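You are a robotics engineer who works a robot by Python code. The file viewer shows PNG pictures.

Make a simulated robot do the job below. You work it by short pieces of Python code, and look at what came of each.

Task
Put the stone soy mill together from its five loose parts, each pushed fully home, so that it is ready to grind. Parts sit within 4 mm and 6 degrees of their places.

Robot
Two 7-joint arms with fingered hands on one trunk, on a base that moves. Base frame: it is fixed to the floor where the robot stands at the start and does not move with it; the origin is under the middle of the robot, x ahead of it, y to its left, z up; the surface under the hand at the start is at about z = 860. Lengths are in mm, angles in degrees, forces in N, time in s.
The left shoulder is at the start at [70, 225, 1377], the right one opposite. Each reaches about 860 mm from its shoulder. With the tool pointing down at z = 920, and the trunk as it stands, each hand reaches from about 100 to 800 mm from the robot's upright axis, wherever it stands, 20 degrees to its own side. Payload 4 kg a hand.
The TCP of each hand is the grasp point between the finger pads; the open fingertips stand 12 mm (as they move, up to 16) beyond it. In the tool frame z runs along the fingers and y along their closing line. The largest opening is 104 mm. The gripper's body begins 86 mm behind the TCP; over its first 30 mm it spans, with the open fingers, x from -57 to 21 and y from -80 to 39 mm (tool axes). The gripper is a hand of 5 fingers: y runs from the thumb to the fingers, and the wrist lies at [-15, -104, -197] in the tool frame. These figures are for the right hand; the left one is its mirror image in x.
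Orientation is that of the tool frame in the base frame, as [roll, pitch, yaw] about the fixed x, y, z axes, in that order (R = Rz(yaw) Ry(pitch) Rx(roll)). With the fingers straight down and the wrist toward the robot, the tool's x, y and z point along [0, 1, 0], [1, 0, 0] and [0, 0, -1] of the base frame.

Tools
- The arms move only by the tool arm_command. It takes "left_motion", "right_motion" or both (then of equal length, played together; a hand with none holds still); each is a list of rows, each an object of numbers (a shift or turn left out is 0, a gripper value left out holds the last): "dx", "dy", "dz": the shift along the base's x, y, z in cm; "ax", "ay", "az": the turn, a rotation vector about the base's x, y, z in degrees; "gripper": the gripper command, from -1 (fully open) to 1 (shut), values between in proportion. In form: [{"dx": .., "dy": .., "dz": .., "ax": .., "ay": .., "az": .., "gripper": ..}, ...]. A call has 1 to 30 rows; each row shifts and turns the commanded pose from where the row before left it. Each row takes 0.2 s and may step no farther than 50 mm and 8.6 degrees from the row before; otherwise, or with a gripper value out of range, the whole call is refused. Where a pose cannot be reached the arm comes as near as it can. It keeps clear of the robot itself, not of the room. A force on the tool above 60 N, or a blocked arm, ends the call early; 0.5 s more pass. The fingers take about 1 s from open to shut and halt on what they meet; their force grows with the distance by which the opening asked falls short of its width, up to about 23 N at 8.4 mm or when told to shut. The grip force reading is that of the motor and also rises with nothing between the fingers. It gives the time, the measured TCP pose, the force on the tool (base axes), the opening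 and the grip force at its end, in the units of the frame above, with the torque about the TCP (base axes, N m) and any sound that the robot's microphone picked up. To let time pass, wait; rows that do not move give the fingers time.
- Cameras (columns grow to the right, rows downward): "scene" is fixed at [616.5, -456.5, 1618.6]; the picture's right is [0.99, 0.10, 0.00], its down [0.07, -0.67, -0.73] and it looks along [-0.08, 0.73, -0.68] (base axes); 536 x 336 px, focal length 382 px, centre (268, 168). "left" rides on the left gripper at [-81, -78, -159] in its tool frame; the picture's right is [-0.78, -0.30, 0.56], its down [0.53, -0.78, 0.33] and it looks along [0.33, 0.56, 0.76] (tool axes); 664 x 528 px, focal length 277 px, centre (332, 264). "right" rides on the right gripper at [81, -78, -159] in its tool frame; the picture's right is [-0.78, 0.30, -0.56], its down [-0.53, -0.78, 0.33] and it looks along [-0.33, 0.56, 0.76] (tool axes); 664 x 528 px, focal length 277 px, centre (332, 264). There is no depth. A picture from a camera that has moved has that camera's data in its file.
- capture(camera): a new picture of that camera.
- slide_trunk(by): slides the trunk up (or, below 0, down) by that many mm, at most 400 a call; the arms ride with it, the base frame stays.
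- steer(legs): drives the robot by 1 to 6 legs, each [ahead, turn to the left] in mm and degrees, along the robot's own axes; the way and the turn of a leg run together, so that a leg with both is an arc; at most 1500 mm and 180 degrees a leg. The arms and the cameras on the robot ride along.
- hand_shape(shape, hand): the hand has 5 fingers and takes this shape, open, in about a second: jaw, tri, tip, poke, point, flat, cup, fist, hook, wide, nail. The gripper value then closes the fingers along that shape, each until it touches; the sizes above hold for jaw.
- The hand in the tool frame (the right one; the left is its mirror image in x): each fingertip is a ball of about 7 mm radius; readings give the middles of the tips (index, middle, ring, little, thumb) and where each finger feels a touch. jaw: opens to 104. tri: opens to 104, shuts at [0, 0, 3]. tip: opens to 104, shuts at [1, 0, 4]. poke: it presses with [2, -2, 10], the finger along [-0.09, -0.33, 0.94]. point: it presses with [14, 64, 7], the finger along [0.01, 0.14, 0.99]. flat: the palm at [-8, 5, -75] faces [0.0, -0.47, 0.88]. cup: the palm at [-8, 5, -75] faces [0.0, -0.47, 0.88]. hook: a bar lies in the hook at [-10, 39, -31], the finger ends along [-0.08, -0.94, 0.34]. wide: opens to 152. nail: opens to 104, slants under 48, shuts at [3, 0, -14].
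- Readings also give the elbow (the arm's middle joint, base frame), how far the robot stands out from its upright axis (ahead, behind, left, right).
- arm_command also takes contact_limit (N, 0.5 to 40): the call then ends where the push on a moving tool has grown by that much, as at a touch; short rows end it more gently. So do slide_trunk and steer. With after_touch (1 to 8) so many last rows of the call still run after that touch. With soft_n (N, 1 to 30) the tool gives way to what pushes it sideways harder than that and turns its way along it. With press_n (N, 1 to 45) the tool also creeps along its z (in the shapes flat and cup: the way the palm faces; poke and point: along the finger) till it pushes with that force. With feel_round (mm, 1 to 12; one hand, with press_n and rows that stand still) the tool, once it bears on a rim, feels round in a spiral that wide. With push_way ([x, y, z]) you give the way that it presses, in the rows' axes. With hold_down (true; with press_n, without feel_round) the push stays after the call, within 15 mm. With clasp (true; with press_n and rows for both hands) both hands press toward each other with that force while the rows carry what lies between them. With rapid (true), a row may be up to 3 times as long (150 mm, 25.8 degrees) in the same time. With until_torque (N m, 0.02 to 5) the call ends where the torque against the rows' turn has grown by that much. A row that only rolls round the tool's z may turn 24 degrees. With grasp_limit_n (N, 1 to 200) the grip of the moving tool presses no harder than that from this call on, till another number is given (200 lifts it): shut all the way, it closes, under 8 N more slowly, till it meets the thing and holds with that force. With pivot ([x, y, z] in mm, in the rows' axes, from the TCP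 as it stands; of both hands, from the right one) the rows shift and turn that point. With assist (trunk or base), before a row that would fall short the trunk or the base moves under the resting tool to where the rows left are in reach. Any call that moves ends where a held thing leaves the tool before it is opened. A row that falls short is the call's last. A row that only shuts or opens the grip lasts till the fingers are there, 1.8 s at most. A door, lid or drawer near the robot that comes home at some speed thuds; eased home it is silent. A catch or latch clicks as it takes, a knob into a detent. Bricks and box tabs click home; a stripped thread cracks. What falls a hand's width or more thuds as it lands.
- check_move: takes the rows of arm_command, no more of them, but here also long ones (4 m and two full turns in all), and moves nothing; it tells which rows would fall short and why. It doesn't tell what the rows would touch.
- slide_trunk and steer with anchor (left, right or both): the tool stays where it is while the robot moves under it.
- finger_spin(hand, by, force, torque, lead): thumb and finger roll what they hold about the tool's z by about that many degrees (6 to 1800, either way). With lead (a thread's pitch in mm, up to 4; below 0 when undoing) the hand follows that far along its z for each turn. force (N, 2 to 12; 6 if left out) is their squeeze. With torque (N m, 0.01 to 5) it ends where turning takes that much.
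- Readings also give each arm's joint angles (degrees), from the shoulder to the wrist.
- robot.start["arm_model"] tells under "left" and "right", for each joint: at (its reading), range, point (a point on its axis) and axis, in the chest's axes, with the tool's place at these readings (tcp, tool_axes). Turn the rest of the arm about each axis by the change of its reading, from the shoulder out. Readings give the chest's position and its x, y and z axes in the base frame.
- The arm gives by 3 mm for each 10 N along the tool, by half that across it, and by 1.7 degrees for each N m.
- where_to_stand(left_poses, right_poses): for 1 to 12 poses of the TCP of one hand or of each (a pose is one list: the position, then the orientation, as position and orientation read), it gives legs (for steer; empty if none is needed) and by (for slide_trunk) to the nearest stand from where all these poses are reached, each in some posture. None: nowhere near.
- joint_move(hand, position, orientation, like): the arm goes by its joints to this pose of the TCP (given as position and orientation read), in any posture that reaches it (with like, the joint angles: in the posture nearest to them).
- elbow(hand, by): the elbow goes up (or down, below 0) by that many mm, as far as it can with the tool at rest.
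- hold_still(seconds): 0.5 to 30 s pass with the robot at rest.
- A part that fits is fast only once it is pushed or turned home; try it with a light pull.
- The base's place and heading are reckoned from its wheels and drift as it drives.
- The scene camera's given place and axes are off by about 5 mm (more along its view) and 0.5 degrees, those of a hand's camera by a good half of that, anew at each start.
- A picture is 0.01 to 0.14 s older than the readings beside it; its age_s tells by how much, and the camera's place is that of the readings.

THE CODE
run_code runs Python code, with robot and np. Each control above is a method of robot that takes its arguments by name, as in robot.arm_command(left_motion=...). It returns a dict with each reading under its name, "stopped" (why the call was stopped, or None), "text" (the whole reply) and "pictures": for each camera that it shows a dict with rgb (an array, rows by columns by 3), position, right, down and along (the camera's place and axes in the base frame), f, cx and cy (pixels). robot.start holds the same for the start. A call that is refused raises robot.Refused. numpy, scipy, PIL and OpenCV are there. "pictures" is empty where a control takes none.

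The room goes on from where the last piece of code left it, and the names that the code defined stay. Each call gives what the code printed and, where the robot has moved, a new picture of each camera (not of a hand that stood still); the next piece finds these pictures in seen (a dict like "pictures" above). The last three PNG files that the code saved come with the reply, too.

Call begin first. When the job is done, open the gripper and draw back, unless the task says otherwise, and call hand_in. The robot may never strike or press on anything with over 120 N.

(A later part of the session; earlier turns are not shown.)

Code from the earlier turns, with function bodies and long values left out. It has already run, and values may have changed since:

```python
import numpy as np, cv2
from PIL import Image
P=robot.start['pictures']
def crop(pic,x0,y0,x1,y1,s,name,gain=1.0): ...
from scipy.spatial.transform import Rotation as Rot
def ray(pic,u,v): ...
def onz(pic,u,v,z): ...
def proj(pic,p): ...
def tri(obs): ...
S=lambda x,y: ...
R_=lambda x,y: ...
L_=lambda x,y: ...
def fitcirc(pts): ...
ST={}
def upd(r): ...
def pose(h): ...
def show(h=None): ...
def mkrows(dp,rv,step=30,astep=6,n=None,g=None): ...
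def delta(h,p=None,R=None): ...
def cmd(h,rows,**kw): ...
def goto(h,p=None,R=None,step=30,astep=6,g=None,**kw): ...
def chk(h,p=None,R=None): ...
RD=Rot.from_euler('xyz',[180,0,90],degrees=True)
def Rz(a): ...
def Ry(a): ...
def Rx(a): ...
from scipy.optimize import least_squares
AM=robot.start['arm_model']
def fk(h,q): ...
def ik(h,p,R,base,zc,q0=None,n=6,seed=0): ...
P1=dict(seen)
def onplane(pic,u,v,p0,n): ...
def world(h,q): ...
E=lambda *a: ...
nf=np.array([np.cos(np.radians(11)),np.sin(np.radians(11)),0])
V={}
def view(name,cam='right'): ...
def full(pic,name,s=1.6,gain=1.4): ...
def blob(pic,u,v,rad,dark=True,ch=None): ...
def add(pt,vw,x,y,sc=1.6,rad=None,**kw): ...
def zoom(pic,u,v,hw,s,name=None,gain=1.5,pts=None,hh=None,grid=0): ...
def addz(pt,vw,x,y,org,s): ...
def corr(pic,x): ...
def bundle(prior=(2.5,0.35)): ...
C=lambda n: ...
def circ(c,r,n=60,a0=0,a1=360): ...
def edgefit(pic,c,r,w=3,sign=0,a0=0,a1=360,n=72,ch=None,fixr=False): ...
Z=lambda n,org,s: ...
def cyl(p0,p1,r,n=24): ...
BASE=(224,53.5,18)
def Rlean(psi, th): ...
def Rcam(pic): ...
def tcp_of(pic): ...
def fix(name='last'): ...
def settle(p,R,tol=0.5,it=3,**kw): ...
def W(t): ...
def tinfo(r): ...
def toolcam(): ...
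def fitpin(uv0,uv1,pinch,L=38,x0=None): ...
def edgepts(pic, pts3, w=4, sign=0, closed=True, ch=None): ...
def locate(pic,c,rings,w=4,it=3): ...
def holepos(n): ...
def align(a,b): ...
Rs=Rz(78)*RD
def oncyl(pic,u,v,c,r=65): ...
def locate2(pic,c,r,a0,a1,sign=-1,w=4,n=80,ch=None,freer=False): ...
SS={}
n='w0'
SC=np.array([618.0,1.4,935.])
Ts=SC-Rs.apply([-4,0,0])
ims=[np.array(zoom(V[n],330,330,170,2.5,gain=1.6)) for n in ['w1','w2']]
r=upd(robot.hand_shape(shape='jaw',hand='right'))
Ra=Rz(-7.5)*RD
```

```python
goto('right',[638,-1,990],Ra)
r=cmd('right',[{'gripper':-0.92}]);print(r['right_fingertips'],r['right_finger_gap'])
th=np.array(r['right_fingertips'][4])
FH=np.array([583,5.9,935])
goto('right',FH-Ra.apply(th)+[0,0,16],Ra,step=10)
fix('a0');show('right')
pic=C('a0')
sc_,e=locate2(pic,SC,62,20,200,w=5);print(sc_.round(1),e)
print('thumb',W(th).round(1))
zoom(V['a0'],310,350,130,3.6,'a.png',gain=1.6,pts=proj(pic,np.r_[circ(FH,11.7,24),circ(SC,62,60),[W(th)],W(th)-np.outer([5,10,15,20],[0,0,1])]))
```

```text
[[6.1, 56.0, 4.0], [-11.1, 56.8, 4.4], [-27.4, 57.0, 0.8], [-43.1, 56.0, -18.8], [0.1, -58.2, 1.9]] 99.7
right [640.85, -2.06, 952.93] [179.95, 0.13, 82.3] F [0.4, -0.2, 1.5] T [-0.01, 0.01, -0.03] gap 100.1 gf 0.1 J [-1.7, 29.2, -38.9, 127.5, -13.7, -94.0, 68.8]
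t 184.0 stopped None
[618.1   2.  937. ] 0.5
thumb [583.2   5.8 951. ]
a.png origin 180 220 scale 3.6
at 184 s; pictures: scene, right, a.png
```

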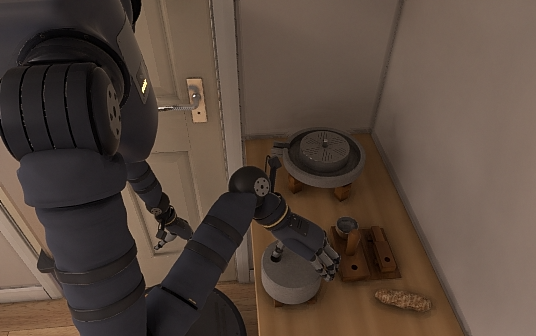

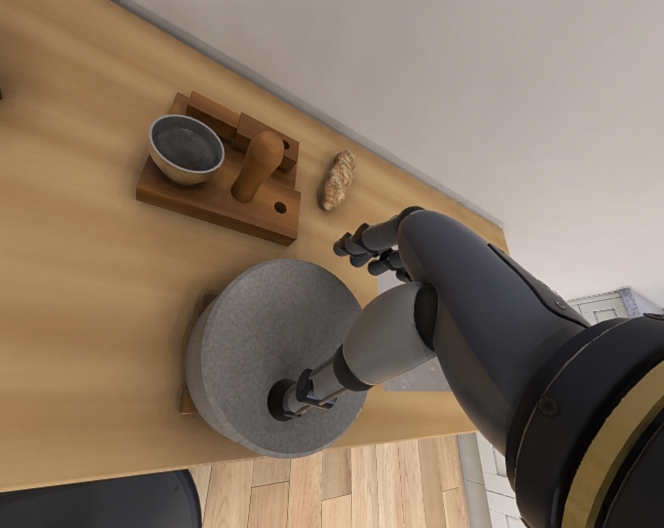

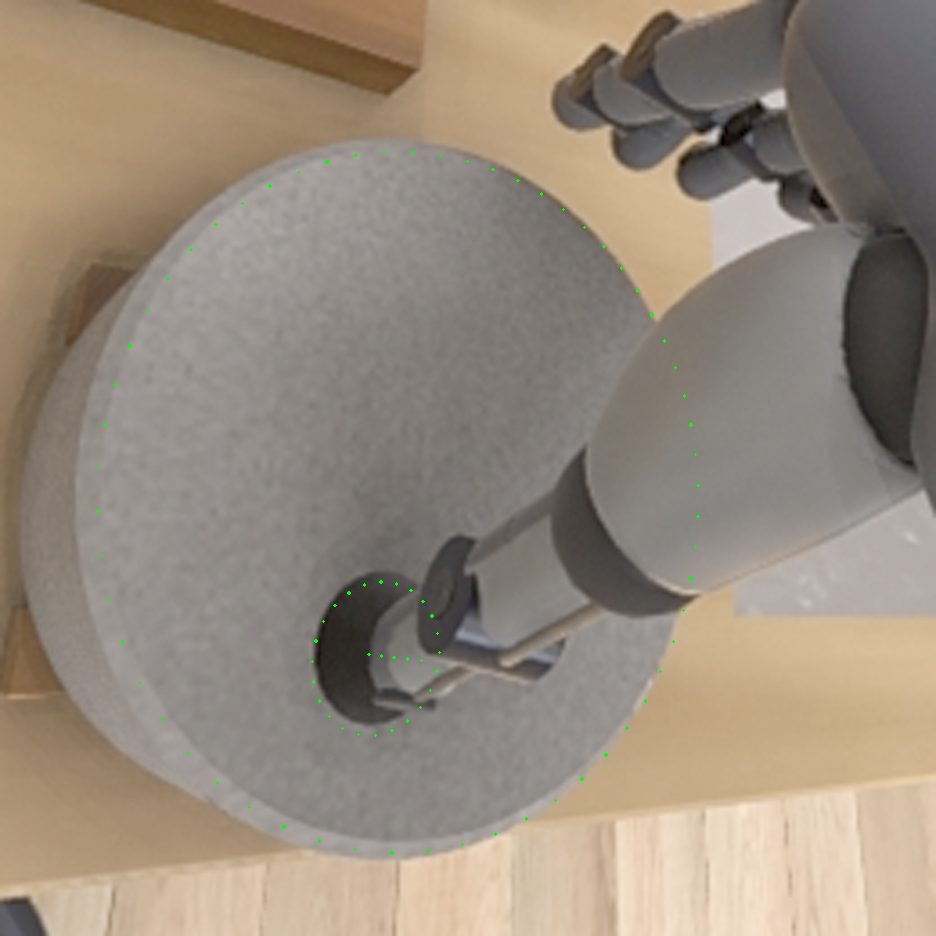

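```python
cmd('right',mkrows([2.3,-0.3,0],[0,0,0],3))
r=cmd('right',mkrows([0,0,-36],[0,0,0],2.5),contact_limit=3);show('right');tinfo(r)
fix('a1');show('right');print('thumb',W(th).round(1))
zoom(V['a1'],310,350,130,3.6,'a.png',gain=1.6)
```

```text
right [641.8, -1.5, 919.2] [180.0, 0.1, 82.3] F [-1.7, 0.5, 1.0] T [0.04, 0.01, 0.01] gap 95.9 gf 0.0 J [-2.9, 29.4, -40.3, 122.0, -15.2, -88.1, 71.6]
t 188.4 stopped stopped in row 15 (right hand): the force on the tool changed by as much as was asked; the commanded pose now lies on the row's line, as far along as the tool got
touch [None, None, None, None, [2.1, -46.3, -15.6]] tips [[6.1, 56.0, 4.0], [-11.1, 56.8, 4.4], [-0.2, -57.6, 2.2]] gap 95.9 gf 0.0 mF None stop stopped in row 15 (right hand): the force on the tool changed by as much as was asked; the commanded pose now lies on the row's line, as far along as the tool got
right [639.51, -2.55, 920.26] [-179.9, 0.23, 82.31] F [-1.7, 0.5, 1.0] T [0.04, 0.01, 0.01] gap 95.9 gf 0.0 J [-2.9, 29.4, -40.3, 122.0, -15.2, -88.1, 71.6]
t 188.4 stopped None
thumb [581.8   5.3 918.5]
a.png origin 180 220 scale 3.6
at 188 s; pictures: scene, right, a.png
```

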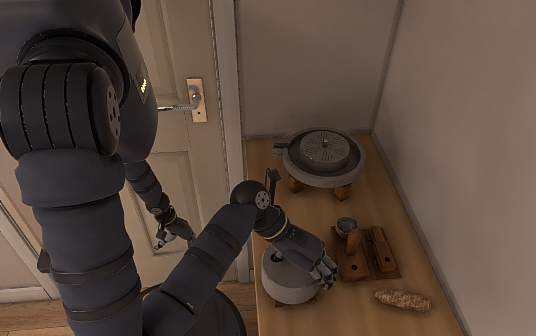

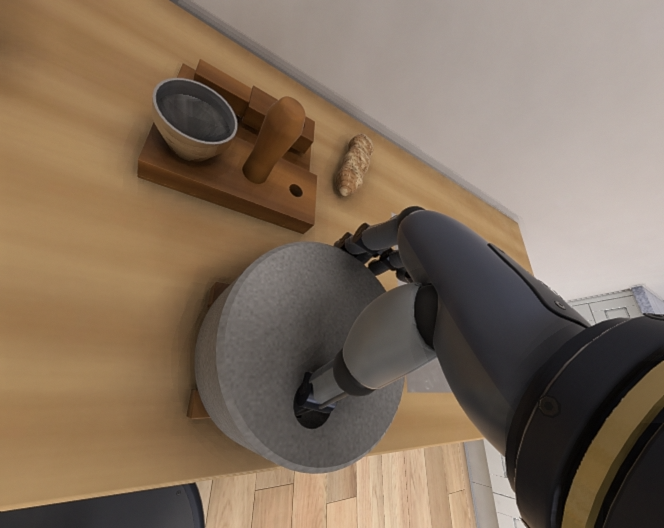

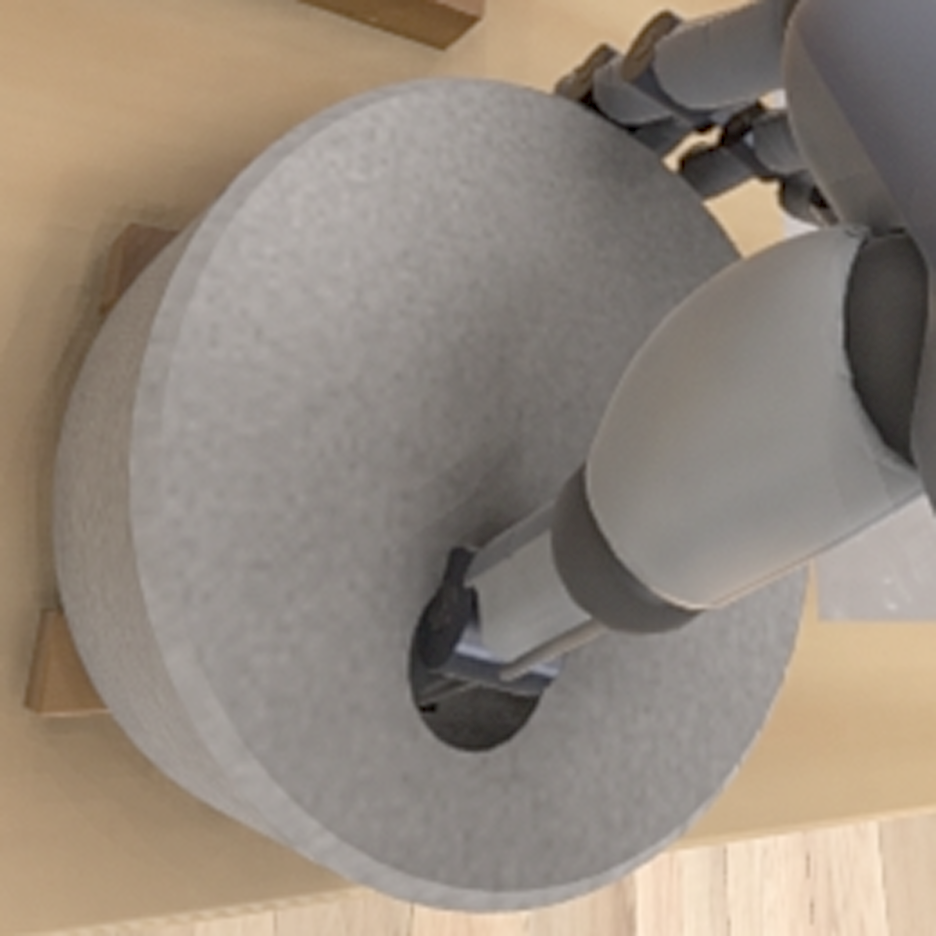

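```python
cmd('right',mkrows(Ra.apply([0.5,-3,0]),[0,0,0],1.5),contact_limit=5)
r=cmd('right',[{'gripper':1}]+[{}]*6,grasp_limit_n=200);show('right');print(r['right_fingertips'],r.get('right_touch'),r.get('right_mean force'),r['stopped'])
fix('a2')
zoom(V['a2'],310,350,130,3.6,'a.png',gain=1.6)
```

```text
right [643.1, -1.8, 919.5] [179.8, 0.1, 82.3] F [2.4, 0.1, 3.3] T [0.02, -0.14, -0.02] gap 87.3 gf 22.9 J [-3.0, 29.3, -40.5, 122.1, -15.8, -88.1, 71.8]
t 191.3 stopped None
[[6.4, 54.5, 4.2], [-11.0, 45.9, 4.4], [-27.0, 45.9, -0.2], [-42.7, 47.2, -14.2], [-0.1, -51.0, 3.4]] [[6.0, 40.5, -16.3], [-11.2, 40.7, 3.7], None, None, [0.1, -45.7, -1.2]] [0.17, -0.16, 1.85] None
a.png origin 180 220 scale 3.6
at 191 s; pictures: scene, right, a.png
```

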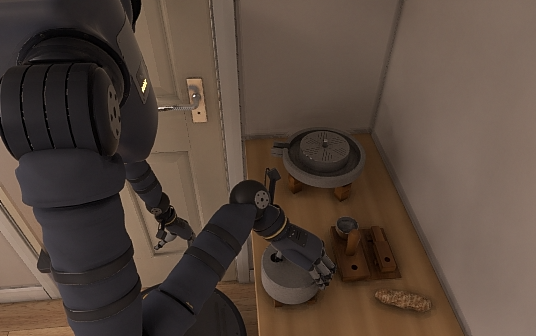

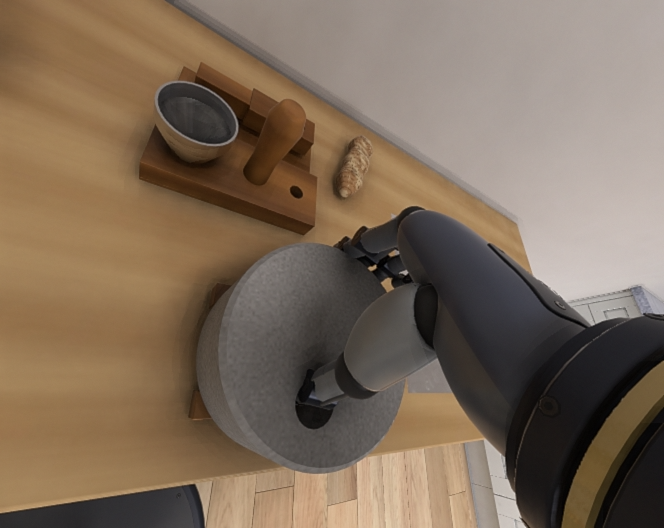

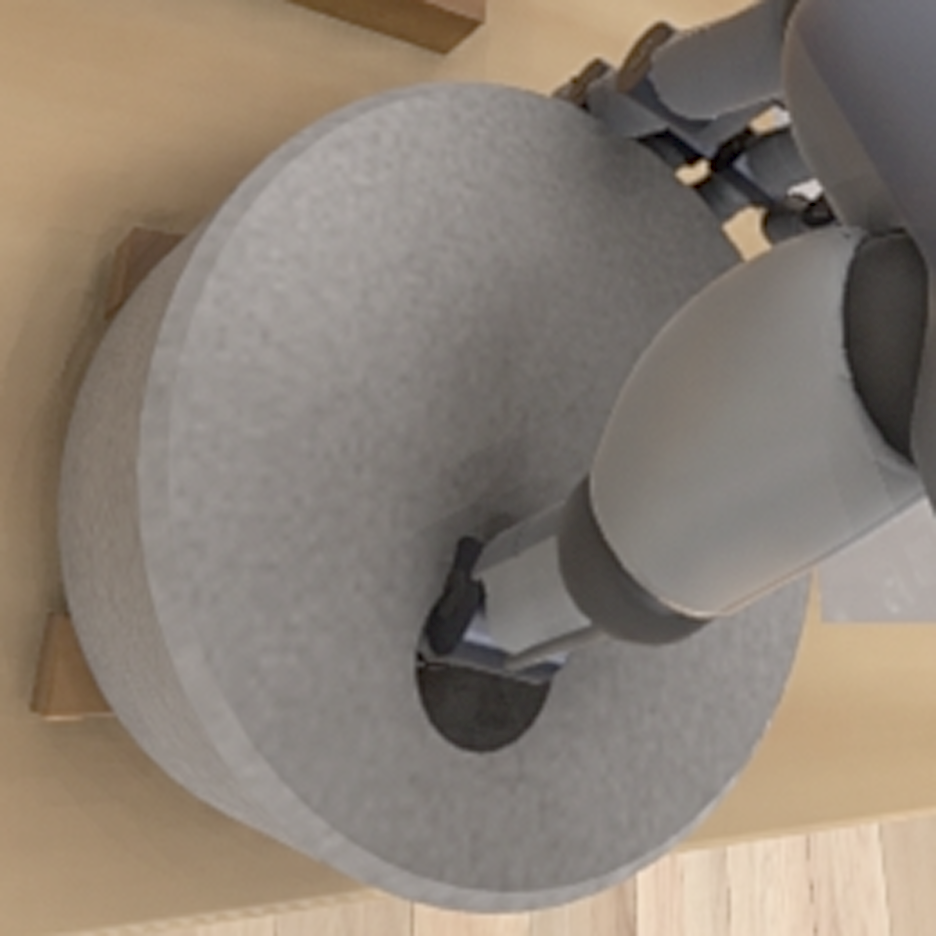

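```python
for i in range(6):
    r=cmd('right',mkrows([0,0,2],[0,0,0],1)+[{}]*3)
    print(r['right_position'],r['right_orientation'],r.get('right_mean force'),r['right_ft_torque'],r['right_finger_gap'],r['right_finger_force'],r.get('right_touch'),r['stopped'])
    if r['stopped']:break
fix('a3')
zoom(V['a3'],310,350,130,3.6,'a.png',gain=1.6)
```

```text
[642.9, -2.3, 919.8] [179.9, 0.2, 82.2] [2.49, 0.28, -1.66] [-0.01, -0.12, -0.03] 87.4 23.2 [[6.8, 42.3, -15.8], [-10.9, 41.4, 4.1], None, None, [-0.5, -46.6, -2.0]] None
[640.9, -0.4, 921.4] [179.8, 0.4, 82.1] [3.62, -0.39, -5.16] [0.02, -0.18, -0.02] 87.3 23.2 [[5.9, 42.1, -14.0], [-10.8, 41.6, 4.6], None, None, [-0.4, -44.4, -1.8]] None
[640.6, -0.9, 921.8] [179.9, 0.4, 82.2] [3.43, 0.98, -8.84] [0.0, -0.16, 0.01] 87.6 22.5 [[6.9, 42.1, -14.9], [-9.7, 40.9, 4.0], None, None, [1.0, -44.9, -3.0]] None
[641.7, -2.8, 921.2] [179.8, 0.3, 82.3] [0.79, 0.6, -13.23] [-0.02, -0.14, 0.04] 88.5 23.6 [[6.5, 42.2, -14.9], [-12.0, 41.6, 4.1], None, None, [2.2, -44.4, -5.3]] None
[641.4, -1.1, 922.9] [179.8, 0.3, 82.3] [-0.7, -0.04, -17.57] [-0.05, -0.3, 0.0] 88.5 22.9 [[5.7, 41.9, -14.8], [-11.1, 41.0, 4.6], None, None, [-0.3, -45.3, -5.9]] None
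[641.4, -1.9, 924.1] [179.7, 0.3, 82.3] [-0.2, -0.27, -18.36] [-0.02, -0.34, 0.0] 88.2 23.2 [[5.7, 41.4, -15.7], [-11.5, 42.0, 4.3], None, None, [0.9, -44.7, -6.3]] None
a.png origin 180 220 scale 3.6
at 198 s; pictures: scene, right, a.png
```

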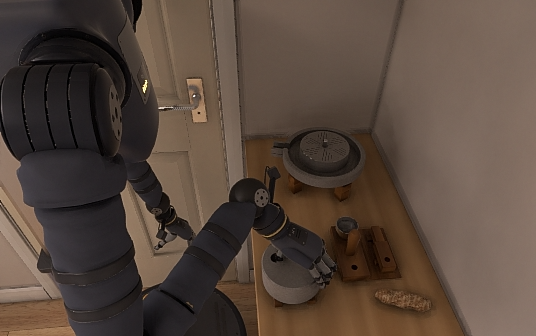

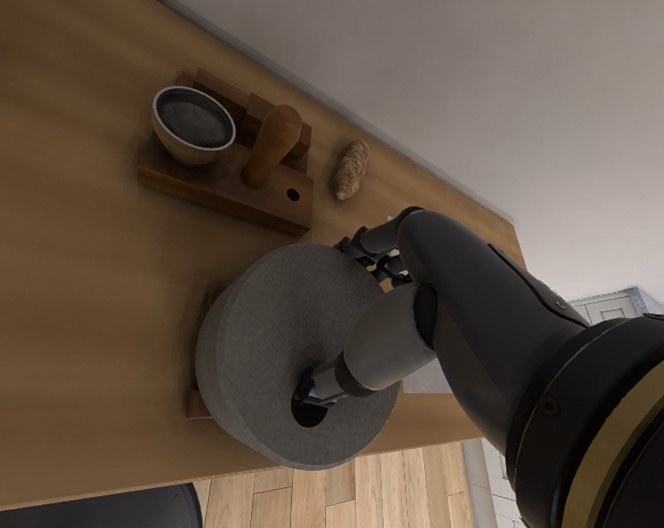

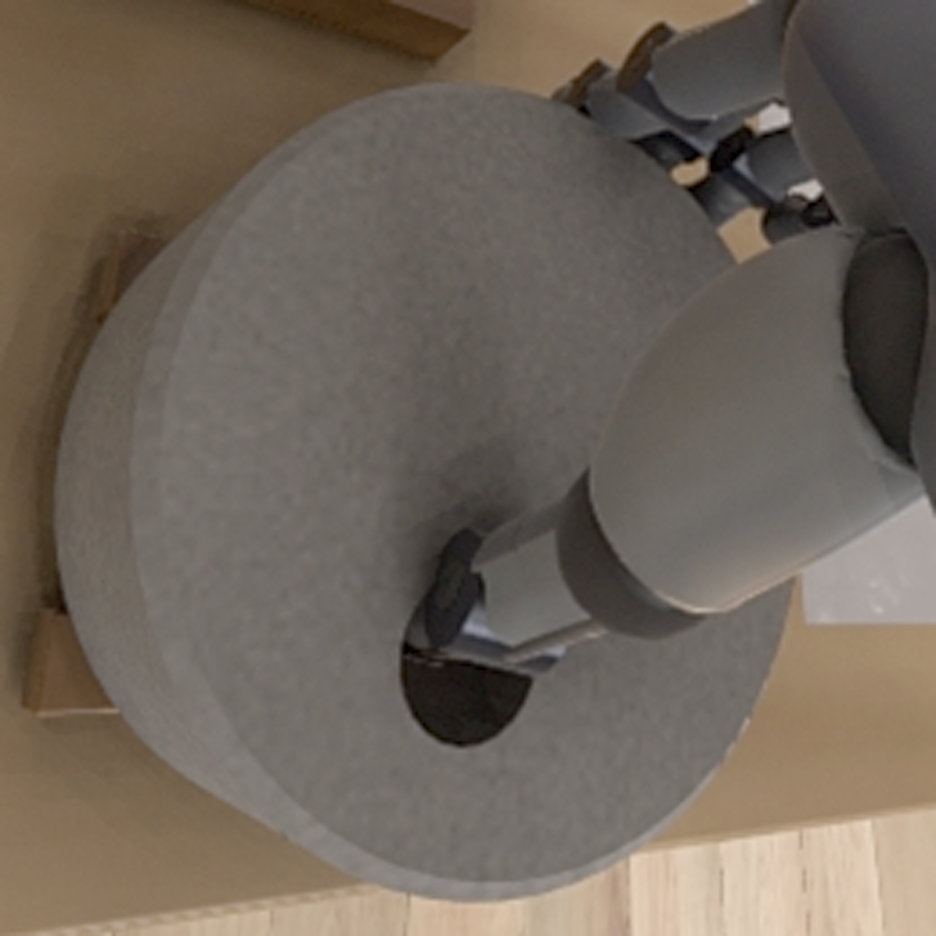

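```python
def st(r): print(r['time_s'],r['right_position'],r['right_orientation'],r.get('right_mean force'),r['right_ft_torque'],r['right_finger_gap'],r['right_finger_force'],r.get('right_touch'),r['stopped'])
r=cmd('right',mkrows([0,0,6],[0,0,0],1.5)+[{}]*3);st(r);fix('a4')
def holeuv(n):
    g=V[n]['rgb'][400:440,280:345].astype(float).mean(2);t=(np.percentile(g,8)+np.percentile(g,70))/2
    w=np.clip((t-g)/10+.5,0,1)[8:];yy,xx=np.mgrid[:w.shape[0],:w.shape[1]];return round((w*xx).sum()/w.sum(),2),round((w*yy).sum()/w.sum(),2),round(w.sum())
print(holeuv('a2'),holeuv('a3'),holeuv('a4'))
for i in range(3):
    r=upd(robot.hold_still(seconds=2.5));st(r);fix('a5');print(holeuv('a5'))
ims=[np.array(zoom(V[n],300,355,125,3.4,gain=1.6)) for n in ['a4','a5']]
Image.fromarray(np.hstack(ims)).save('a.png')
```

```text
200.3 [644.4, 0.5, 949.1] [179.1, -0.6, 82.1] [0.56, -0.43, -3.16] [-0.03, -0.01, -0.04] 21.9 22.8 None stopped in row 7 (right hand): the held thing left the tool; the commanded pose is now the measured one
(np.float64(33.62), np.float64(8.37), 609) (np.float64(28.7), np.float64(7.66), 545) (np.float64(12.37), np.float64(6.06), 348)
203.5 [644.8, 2.2, 947.9] [179.3, -0.5, 82.1] [-0.03, -0.25, 0.72] [0.0, 0.01, -0.03] 0.1 22.6 None None
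(np.float64(12.15), np.float64(5.94), 336)
206.0 [644.8, 2.2, 947.9] [179.4, -0.5, 82.1] [-0.05, -0.14, 0.5] [-0.04, -0.02, 0.01] 0.1 23.1 None None
(np.float64(12.22), np.float64(5.92), 337)
208.5 [644.8, 2.2, 947.9] [179.4, -0.5, 82.1] [0.05, -0.37, 0.59] [0.0, -0.03, -0.03] 0.1 23.1 None None
(np.float64(12.22), np.float64(5.94), 337)
at 209 s; pictures: scene, right, a.png
```

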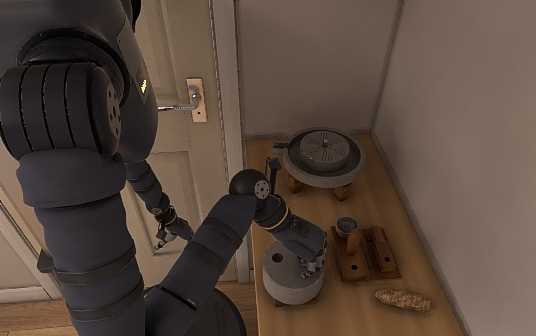

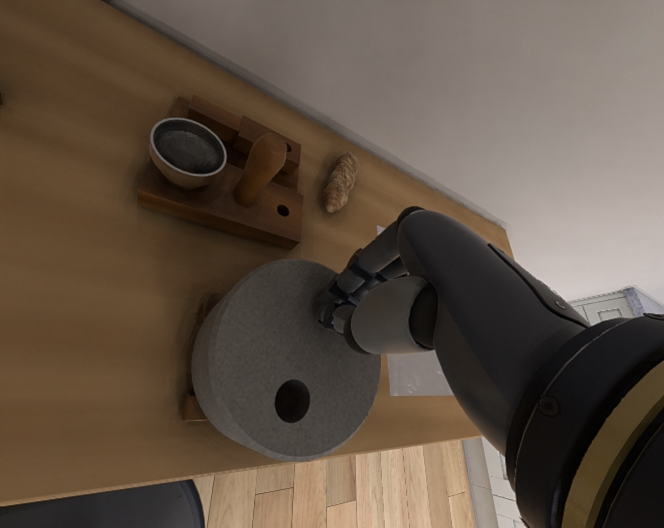

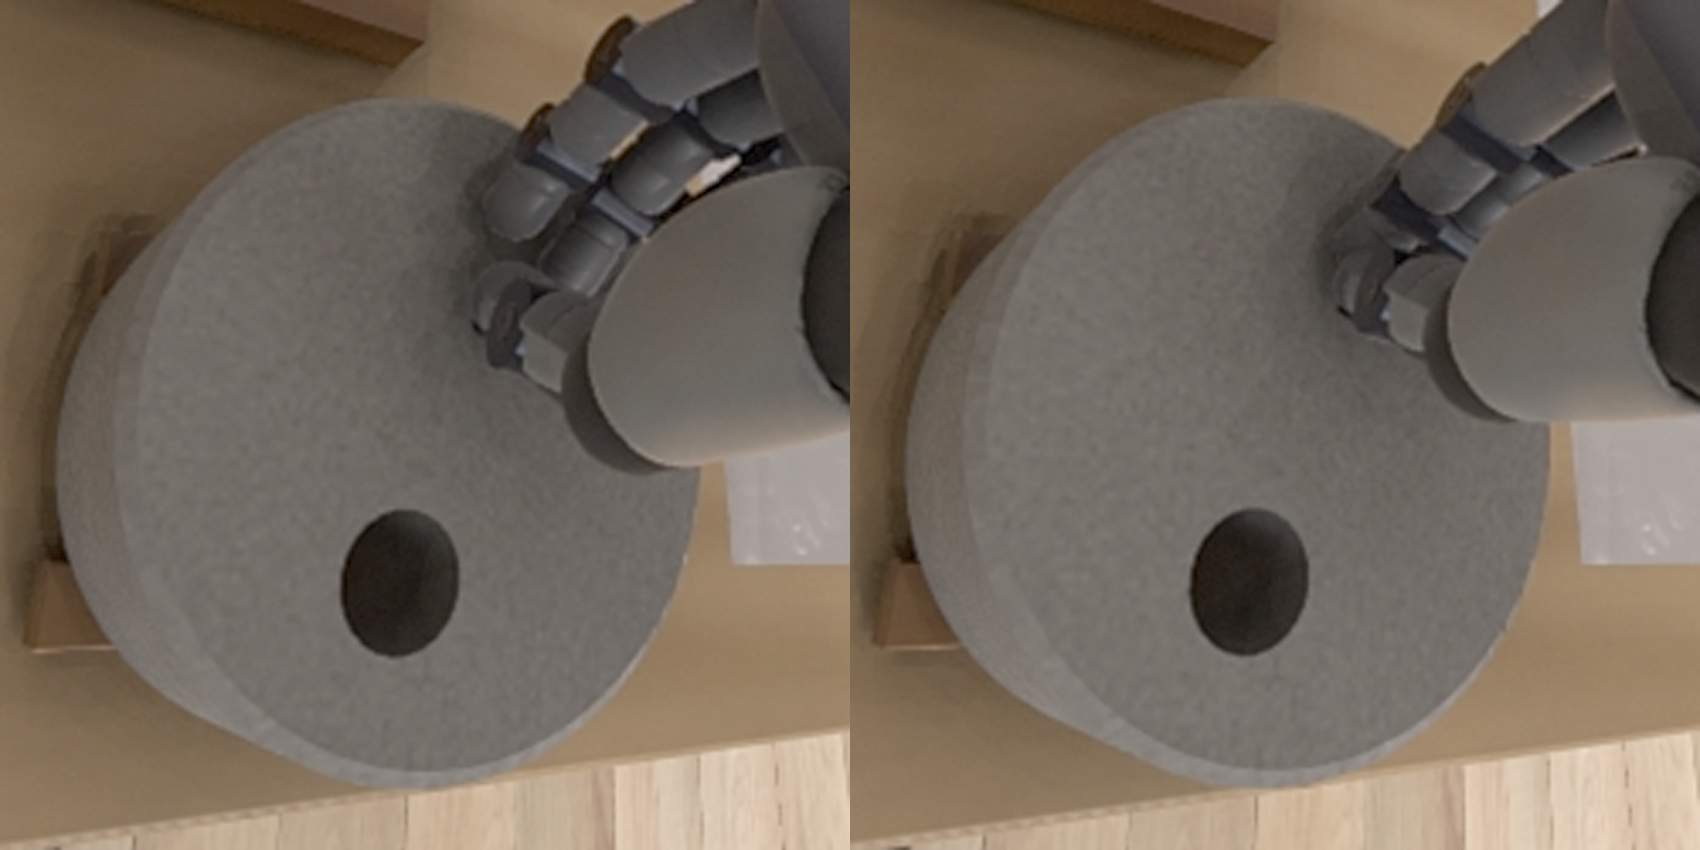

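```python
cmd('right',mkrows([0,0,90],[0,0,0],15))
goto('right',[640,60,1060],Rz(30)*RD)
fix('b0');sc_,e=locate2(C('b0'),SC,62,0,360,w=6);print('stone',sc_.round(1),e)
nP=np.array([0,-0.47,0.883]);fP=np.array([0,0.883,0.47]);PALM=np.array([-8,5,-75.])
def pf(t): t=np.array(t)-PALM;return np.c_[t[:,0],t@fP,t@nP].round().tolist()
ims=[]
for sh in ['flat','cup']:
    r=upd(robot.hand_shape(shape=sh,hand='right'));print(sh,pf(r['right_fingertips']),r['right_finger_gap'])
    for g in [-1,-0.5,0,0.5,1]:
        r=cmd('right',[{'gripper':g}]);print(g,pf(r['right_fingertips']),r['right_finger_gap'])
        if g in(-1,0,1): ims.append(np.array(zoom(view('tmp'),400,280,180,1.5,gain=1.6)))
    cmd('right',[{'gripper':-1}])
Image.fromarray(np.vstack([np.hstack(ims[:3]),np.hstack(ims[3:])])).save('a.png')
```

```text
stone [617.3   4.7 940. ] 0.85
flat [[19.0, 103.0, 8.0], [-3.0, 115.0, 6.0], [-25.0, 103.0, 11.0], [-49.0, 78.0, 9.0], [53.0, 57.0, 2.0]] 96.1
-1 [[20.0, 104.0, 2.0], [-2.0, 116.0, 2.0], [-25.0, 105.0, 2.0], [-47.0, 80.0, 2.0], [49.0, 59.0, -0.0]] 96.1
-0.5 [[20.0, 104.0, 1.0], [-2.0, 116.0, 2.0], [-25.0, 105.0, 2.0], [-47.0, 80.0, 2.0], [49.0, 59.0, -0.0]] 0.0
0 [[20.0, 104.0, 1.0], [-2.0, 116.0, 2.0], [-25.0, 105.0, 2.0], [-47.0, 80.0, 2.0], [49.0, 59.0, -0.0]] 0.0
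0.5 [[20.0, 104.0, 1.0], [-2.0, 116.0, 2.0], [-25.0, 105.0, 2.0], [-47.0, 80.0, 2.0], [49.0, 59.0, -0.0]] 0.0
1 [[20.0, 104.0, 1.0], [-2.0, 116.0, 2.0], [-25.0, 105.0, 2.0], [-47.0, 80.0, 2.0], [49.0, 59.0, -0.0]] 0.0
cup [[28.0, 105.0, -3.0], [-2.0, 116.0, 1.0], [-29.0, 106.0, 1.0], [-56.0, 80.0, -2.0], [61.0, 52.0, 17.0]] 59.8
-1 [[28.0, 105.0, -3.0], [-2.0, 116.0, 1.0], [-29.0, 106.0, 1.0], [-56.0, 79.0, -2.0], [62.0, 50.0, 18.0]] 59.0
-0.5 [[25.0, 102.0, 14.0], [-1.0, 115.0, 7.0], [-29.0, 105.0, 7.0], [-54.0, 77.0, 10.0], [58.0, 52.0, 17.0]] 47.1
0 [[24.0, 99.0, 17.0], [-1.0, 109.0, 18.0], [-28.0, 102.0, 17.0], [-53.0, 75.0, 14.0], [61.0, 51.0, 18.0]] 33.4
0.5 [[22.0, 92.0, 30.0], [-1.0, 103.0, 32.0], [-27.0, 93.0, 30.0], [-51.0, 69.0, 26.0], [62.0, 50.0, 18.0]] 14.9
1 [[18.0, 65.0, 52.0], [-1.0, 74.0, 56.0], [-22.0, 66.0, 53.0], [-44.0, 50.0, 41.0], [62.0, 50.0, 18.0]] 0.5
at 243 s; pictures: scene, right, a.png
```

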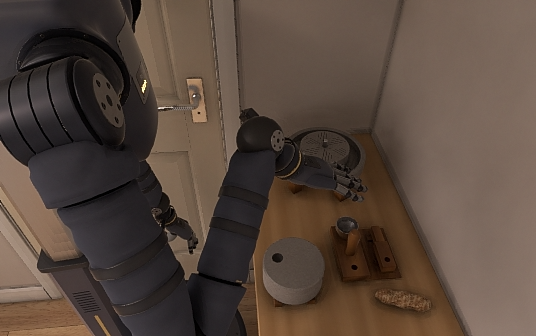

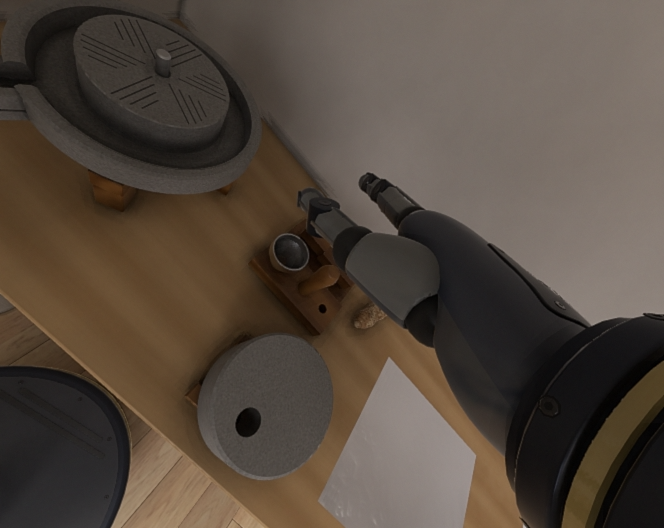

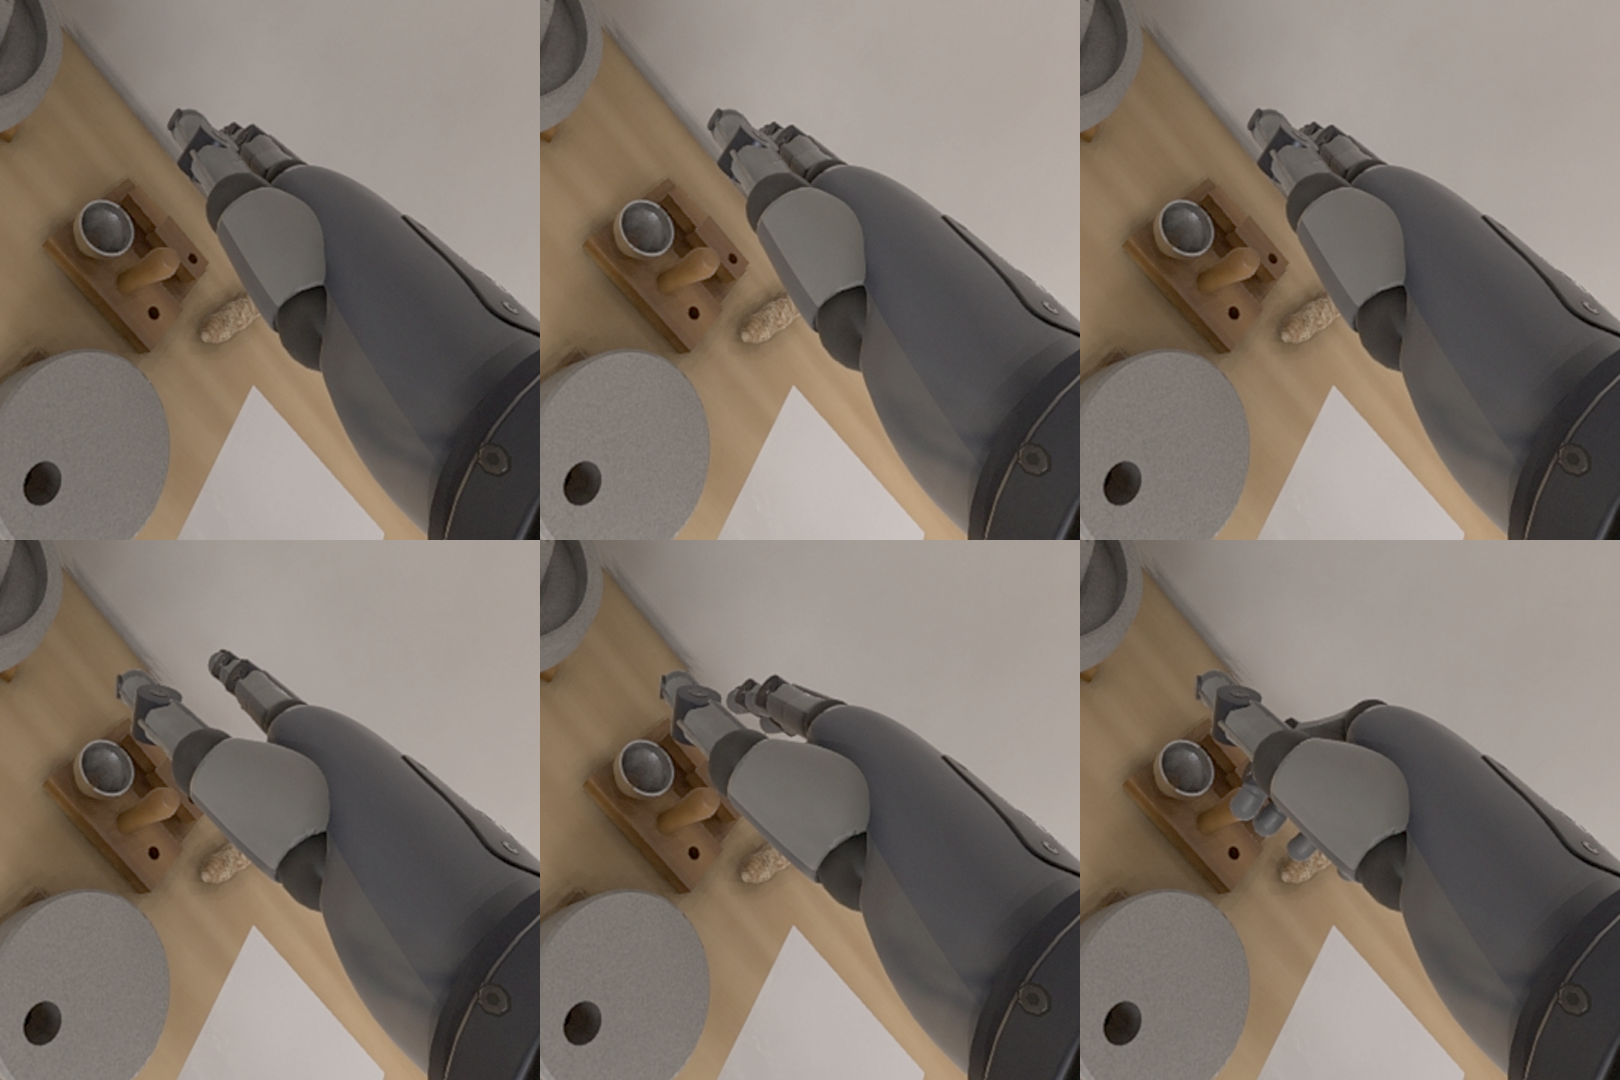

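```python
def Rclasp(h,al,pitch=0):
    f=np.array([np.cos(np.radians(al)),np.sin(np.radians(al)),0]);x=np.array([0,0,1. if h=='right' else -1.]);n=np.cross(x,f)
    A=np.array([x,f,n]).T;B=np.array([[1,0,0],fP/np.linalg.norm(fP),nP/np.linalg.norm(nP)]).T
    return Rot.from_matrix(A@B.T)
PAL={'right':np.array([-8,5,-75.]),'left':np.array([8,5,-75.])}
def clasp_pose(h,c,al,half):
    R=Rclasp(h,al);n=R.apply(nP/np.linalg.norm(nP));return np.array(c,float)-half*n-R.apply(PAL[h]),R
def ik2(h,p,R,base,zc,q0,ely):
    Rb=Rz(base[2]).as_matrix();o=np.array([base[0],base[1],zc]);pc=Rb.T@(np.array(p)-o);Rc=Rb.T@R.as_matrix()
    rg=np.array(AM[h]['range'])
    def f(q):
        t,Rm,pts=fk(h,q);return np.r_[t-pc,3*np.degrees(Rot.from_matrix(Rm@Rc.T).as_rotvec()),0.1*(abs(pts[3][1])-ely)]
    s=least_squares(f,q0,bounds=(rg[:,0],rg[:,1]));return s.x.round(1),round(np.linalg.norm(s.fun[:6]),1),fk(h,s.x)[2][[3,5]].round().tolist()
for zc in [1290]:
  for z,half in [(936,65),(1040,95)]:
    for ely in [270,320,370]:
      for h,q0 in [('right',[0,15,-30,90,0,-30,0]),('left',[0,15,-30,90,0,-30,0]),('right',[0,15,-30,90,-90,-30,0])]:
        p,R=clasp_pose(h,[500,0,z],0,half);print(z,ely,h,ik2(h,p,R,(0,0,0),zc,q0,ely))
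def arc(b,L,T,n=1):
    x,y,h=b;out=[]
    for k in range(50):
        hm=np.radians(h+T/100);x+=L/50*np.cos(hm);y+=L/50*np.sin(hm);h+=T/50;out.append((x,y,h))
    return np.array(out)
def carried(b,rel): return np.array(b[:2])+Rz(b[2]).apply([*rel,0])[:2]
B0=(140,-150,17.5)
s=least_squares(lambda x:carried(arc(B0,*x)[-1],(501,0))-[677,339],[200,30]);print(s.x,arc(B0,*s.x)[-1],[carried(b,(501,0)).round().tolist() for b in arc(B0,*s.x)[::10]])
```

```text
936 270 right (array([ -2.1,   9.5, -29. ,  93.9,  66.3,   4.9,  31.1]), np.float64(0.0), [[75.0, -270.0, -327.0], [346.0, -122.0, -361.0]])
936 270 left (array([ -2.1,   9.5, -28.9,  93.9,  66.3,   4.9,  31.1]), np.float64(0.0), [[75.0, 270.0, -327.0], [346.0, 121.0, -361.0]])
936 270 right (array([  -2.1,    9.5,  -28.9,   93.9, -113.5,   -4.9, -149.1]), np.float64(0.0), [[75.0, -270.0, -327.0], [346.0, -122.0, -361.0]])
936 320 right (array([  5. ,  19. , -42.4,  93.9,  90.3,  17.2,  17.9]), np.float64(0.0), [[112.0, -320.0, -314.0], [346.0, -122.0, -361.0]])
936 320 left (array([  4.9,  19.1, -42.4,  93.9,  90.3,  17.2,  17.9]), np.float64(0.0), [[112.0, 320.0, -314.0], [346.0, 121.0, -361.0]])
936 320 right (array([   5. ,   19. ,  -42.4,   93.9,  -89.7,  -17.2, -162.1]), np.float64(0.0), [[112.0, -320.0, -314.0], [346.0, -122.0, -361.0]])
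936 370 right (array([ 20.3,  29.2, -66.1,  93.9, 102.4,  35.4,  22.4]), np.float64(0.0), [[180.0, -370.0, -276.0], [346.0, -122.0, -361.0]])
936 370 left (array([ 20.3,  29.2, -66.1,  93.9, 102.4,  35.4,  22.5]), np.float64(0.0), [[180.0, 370.0, -276.0], [346.0, 121.0, -361.0]])
936 370 right (array([  20.3,   29.2,  -66.1,   93.9,  -77.6,  -35.4, -157.6]), np.float64(0.0), [[180.0, -370.0, -276.0], [346.0, -122.0, -361.0]])
1040 270 right (array([ -3.6,   9.1, -20.7, 113.5,  12.4, -16.8,  85.2]), np.float64(0.0), [[68.0, -270.0, -328.0], [346.0, -152.0, -257.0]])
1040 270 left (array([ -3.7,   9.1, -20.7, 113.6,  12.4, -16.8,  85.3]), np.float64(0.0), [[68.0, 270.0, -327.0], [346.0, 151.0, -257.0]])
1040 270 right (array([  -4. ,    8. ,  -19.7,  113.5, -164. ,   17.1,  -99.2]), np.float64(0.2), [[65.0, -264.0, -328.0], [346.0, -152.0, -257.0]])
1040 320 right (array([  0.8,  18.4, -29.2, 113.5, -17.3, -17.3, 123. ]), np.float64(0.0), [[92.0, -320.0, -316.0], [346.0, -152.0, -257.0]])
1040 320 left (array([  0.8,  18.4, -29.2, 113.6, -17.3, -17.3, 123.1]), np.float64(0.0), [[92.0, 320.0, -316.0], [346.0, 151.0, -257.0]])
1040 320 right (array([  -3.6,    9.1,  -20.3,  113.4, -164. ,   16.7,  -98. ]), np.float64(1.9), [[68.0, -271.0, -327.0], [347.0, -154.0, -257.0]])
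1040 370 right (array([  8.4,  28.3, -40.9, 113.5, -40.1, -23.7, 155.4]), np.float64(0.0), [[128.0, -370.0, -291.0], [346.0, -152.0, -257.0]])
1040 370 left (array([  8.3,  28.3, -40.9, 113.6, -40.1, -23.7, 155.5]), np.float64(0.0), [[128.0, 370.0, -291.0], [346.0, 151.0, -257.0]])
1040 370 right (array([  -3.1,   10.3,  -20.8,  113.2, -164. ,   16.4,  -96.9]), np.float64(3.5), [[71.0, -277.0, -327.0], [349.0, -156.0, -258.0]])
[233.04303253  29.44787461] [334.98561966 -27.09720518  46.94787461] [[621.0, 7.0], [646.0, 72.0], [664.0, 139.0], [675.0, 207.0], [679.0, 277.0]]
at 243 s; pictures: none, as the robot has not moved
```

```python
print([onz(P1['right'],u,v,0).round() for u,v in [(412,380),(413,520)]],[onz(P['right'],u,v,0).round() for u,v in [(425,410),(430,520)]])
show('right');print(ST['right_elbow'],ST['stands out'],ST['robot x, y, heading'])
r=upd(robot.steer(legs=[[0,15],[-260,0],[0,-57.5]]));print(r['stopped'],r['robot x, y, heading'],r['chest position'],r['stands out'],r['right_elbow'],r['left_elbow'])
```

```text
[array([  971., -1477.,     0.]), array([  304., -1617.,     0.])] [array([  908., -1487.,     0.]), array([  387., -1613.,     0.])]
right [638.2, 60.1, 1060.0] [179.9, 0.2, 120.2] F [-0.2, 0.1, -0.5] T [0.03, -0.02, 0.02] gap 59.9 gf 0.0 J [14.3, 31.5, -38.0, 137.8, 13.4, -95.2, 39.6]
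t 243.4 stopped None
[493.0, -266.4, 1105.4] [516.0, 270.0, 308.0, 464.0] [220.9, 54.7, 18.0]
None [5.9, -90.8, -25.4] [6.1, -90.3, 1379.3] [516.0, 270.0, 308.0, 463.0] [-19.0, -505.4, 1105.5] [101.8, 117.2, 1058.7]
at 249 s; pictures: scene, right, left
```

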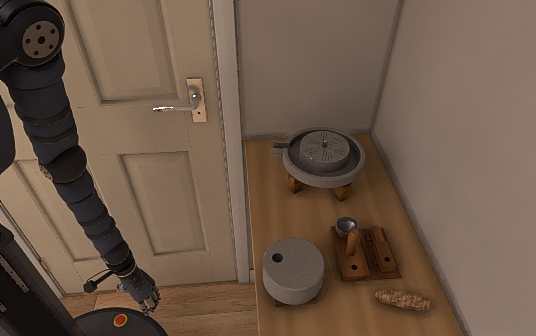

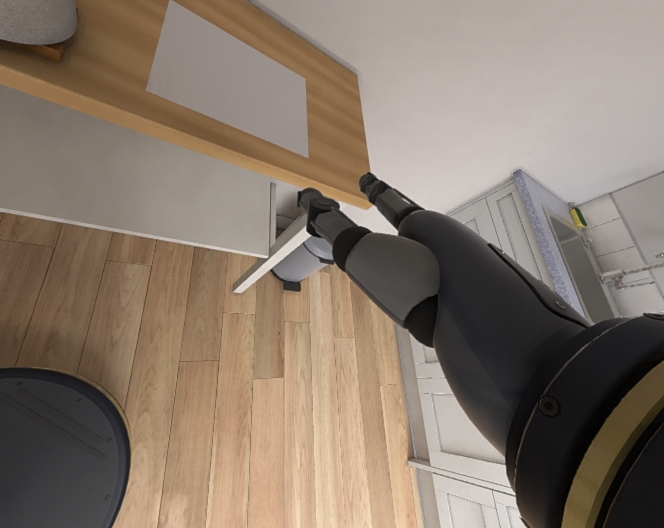

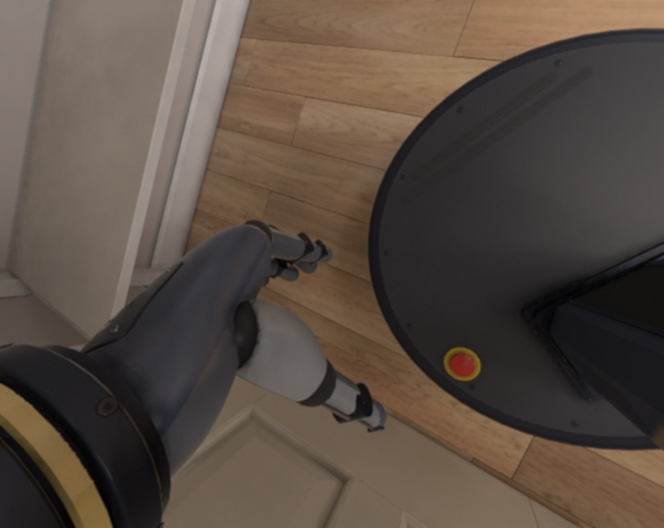

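```python
def jm(h,q):
    t,Rm,pts=world(h,q)
    r=upd(robot.joint_move(hand=h,position=t.tolist(),orientation=Rm.as_euler('xyz',degrees=True).tolist(),like=[float(x) for x in q]))
    print(h,r['stopped'],r[h+'_joint angles'],r[h+'_elbow'],r['stands out']);return r
QC={}
for h in ['left','right']:
    p,R=clasp_pose(h,[500,0,936],0,90);QC[h],e,pts=ik2(h,p,R,(0,0,0),1302,[5,19,-42,94,90,17,18],335);print(h,QC[h],e,pts)
q0=np.array(ST['left_joint angles']);q1=np.array([-35,12,-15,110,45,10,15.]);q2=QC['left']
for qa,qb in [(q0,q1),(q1,q2)]:
    for s_ in np.linspace(0,1,6):
        t,Rm,pts=world('left',qa+(qb-qa)*s_);tip=t+Rm.apply([10,113,-19]);print(tip.round(),'to edge',round((np.array([541,0,0])-tip)@nf),'elb',pts[3].round())
```

```text
left [  4.2  21.8 -41.3  92.7  80.1  16.7  30.2] 0.0 [[107.0, 335.0, -309.0], [346.0, 146.0, -373.0]]
right [  4.2  21.7 -41.3  92.7  80.1  16.7  30.2] 0.0 [[107.0, -335.0, -309.0], [346.0, -147.0, -373.0]]
[252.  36. 497.] to edge 277 elb [ 102.  114. 1056.]
[354.  10. 559.] to edge 182 elb [  88.  134. 1062.]
[430. -25. 647.] to edge 114 elb [  74.  155. 1070.]
[478. -62. 752.] to edge 74 elb [  62.  175. 1079.]
[500. -93. 869.] to edge 58 elb [  50.  194. 1090.]
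[ 500. -114.  989.] to edge 62 elb [  39.  213. 1103.]
[ 500. -114.  989.] to edge 62 elb [  39.  213. 1103.]
[ 521. -153.  994.] to edge 49 elb [  79.  205. 1084.]
[ 541. -189.  999.] to edge 36 elb [ 121.  195. 1072.]
[ 562. -223. 1003.] to edge 22 elb [ 163.  185. 1065.]
[ 583. -251. 1007.] to edge 7 elb [ 205.  176. 1065.]
[ 607. -274. 1011.] to edge -13 elb [ 247.  166. 1070.]
at 249 s; pictures: none, as the robot has not moved
```

```python
jm('right',QC['right'])
jm('left',q1)
r=upd(robot.hand_shape(shape='cup',hand='left'))
jm('left',QC['left'])
r=upd(robot.arm_command(left_motion=[{'gripper':0.5}],right_motion=[{'gripper':0.5}]));show()
print(pf(r['right_fingertips']),r['left_fingertips'],r['trunk travel left (down, up)'])
```

```text
right None [4.9, 22.4, -42.5, 92.4, 80.2, 17.9, 31.1] [-39.2, -441.7, 1073.4] [624.0, 270.0, 308.0, 417.0]
left None [-35.3, 10.7, -14.0, 110.3, 40.4, 8.8, 18.6] [32.8, 207.8, 1101.9] [625.0, 270.0, 343.0, 416.0]
left None [5.0, 22.4, -42.6, 92.6, 82.3, 17.7, 28.8] [248.9, 165.3, 1070.7] [625.0, 270.0, 416.0, 416.0]
left [495.4, -297.7, 1021.1] [158.6, 89.8, 71.4] F [-0.7, 0.1, -0.4] T [0.01, -0.05, 0.03] gap 12.7 gf 0.0 J [4.9, 22.3, -42.5, 92.7, 82.2, 17.6, 28.6]
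right [476.9, -338.2, 1021.9] [18.6, -89.8, -162.0] F [-0.5, -0.9, 0.0] T [-0.01, -0.01, 0.04] gap 14.5 gf 0.0 J [4.8, 22.4, -42.3, 92.6, 80.3, 17.7, 30.8]
t 259.1 stopped None
[[24.0, 93.0, 29.0], [-2.0, 102.0, 32.0], [-25.0, 94.0, 31.0], [-51.0, 69.0, 25.0], [61.0, 50.0, 19.0]] [[-14.4, 69.0, -3.7], [9.1, 77.6, 1.4], [34.0, 67.1, -0.8], [58.7, 51.1, -18.5], [-48.6, 44.4, -35.4]] [-875.0, 65.0]
at 259 s; pictures: scene, right, left
```

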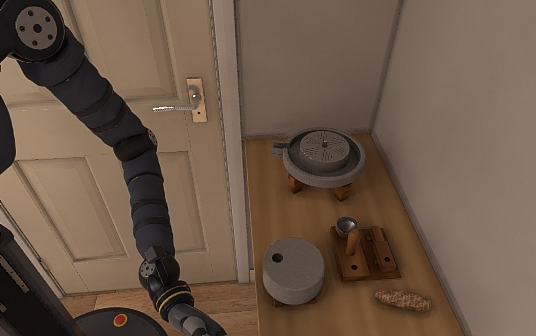

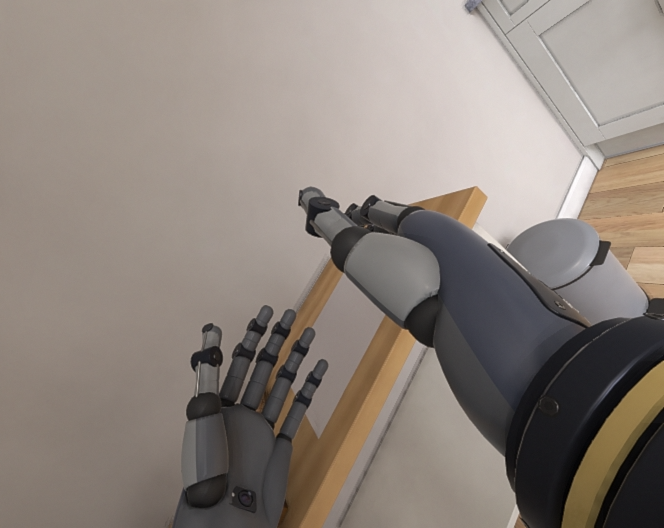

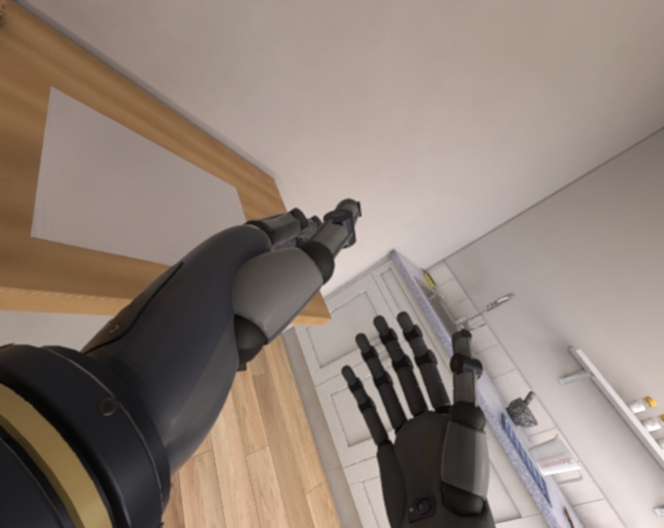

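```python
r=upd(robot.slide_trunk(by=50));print(r['chest position'])
r=upd(robot.steer(legs=[[0,1.4],[146,0],[0,41.5]]));print(r['stopped'],r['robot x, y, heading'],r['chest position'],r['left_elbow'],r['stands out'])
def palm(h): p,R=pose(h);return p+R.apply(PAL[h])
def mid(): return (palm('left')+palm('right'))/2
print(palm('left').round(1),palm('right').round(1),mid().round(1))
view('c0');view('c0l','left');view('c0s','scene')
zoom(V['c0'],330,380,200,2.5,'a.png',gain=1.5,hh=148,pts=proj(C('c0'),circ(SC,62,60)))
```

```text
[5.9, -89.1, 1429.9]
None [135.3, -150.8, 18.8] [138.0, -149.1, 1430.0] [133.7, 207.2, 1121.1] [614.0, 270.0, 416.0, 416.0]
[ 583.9   97.2 1062.2] [ 641.5  -74.  1062.1] [ 612.7   11.6 1062.2]
a.png origin 130 232 scale 2.5
at 264 s; pictures: scene, right, left, a.png
```

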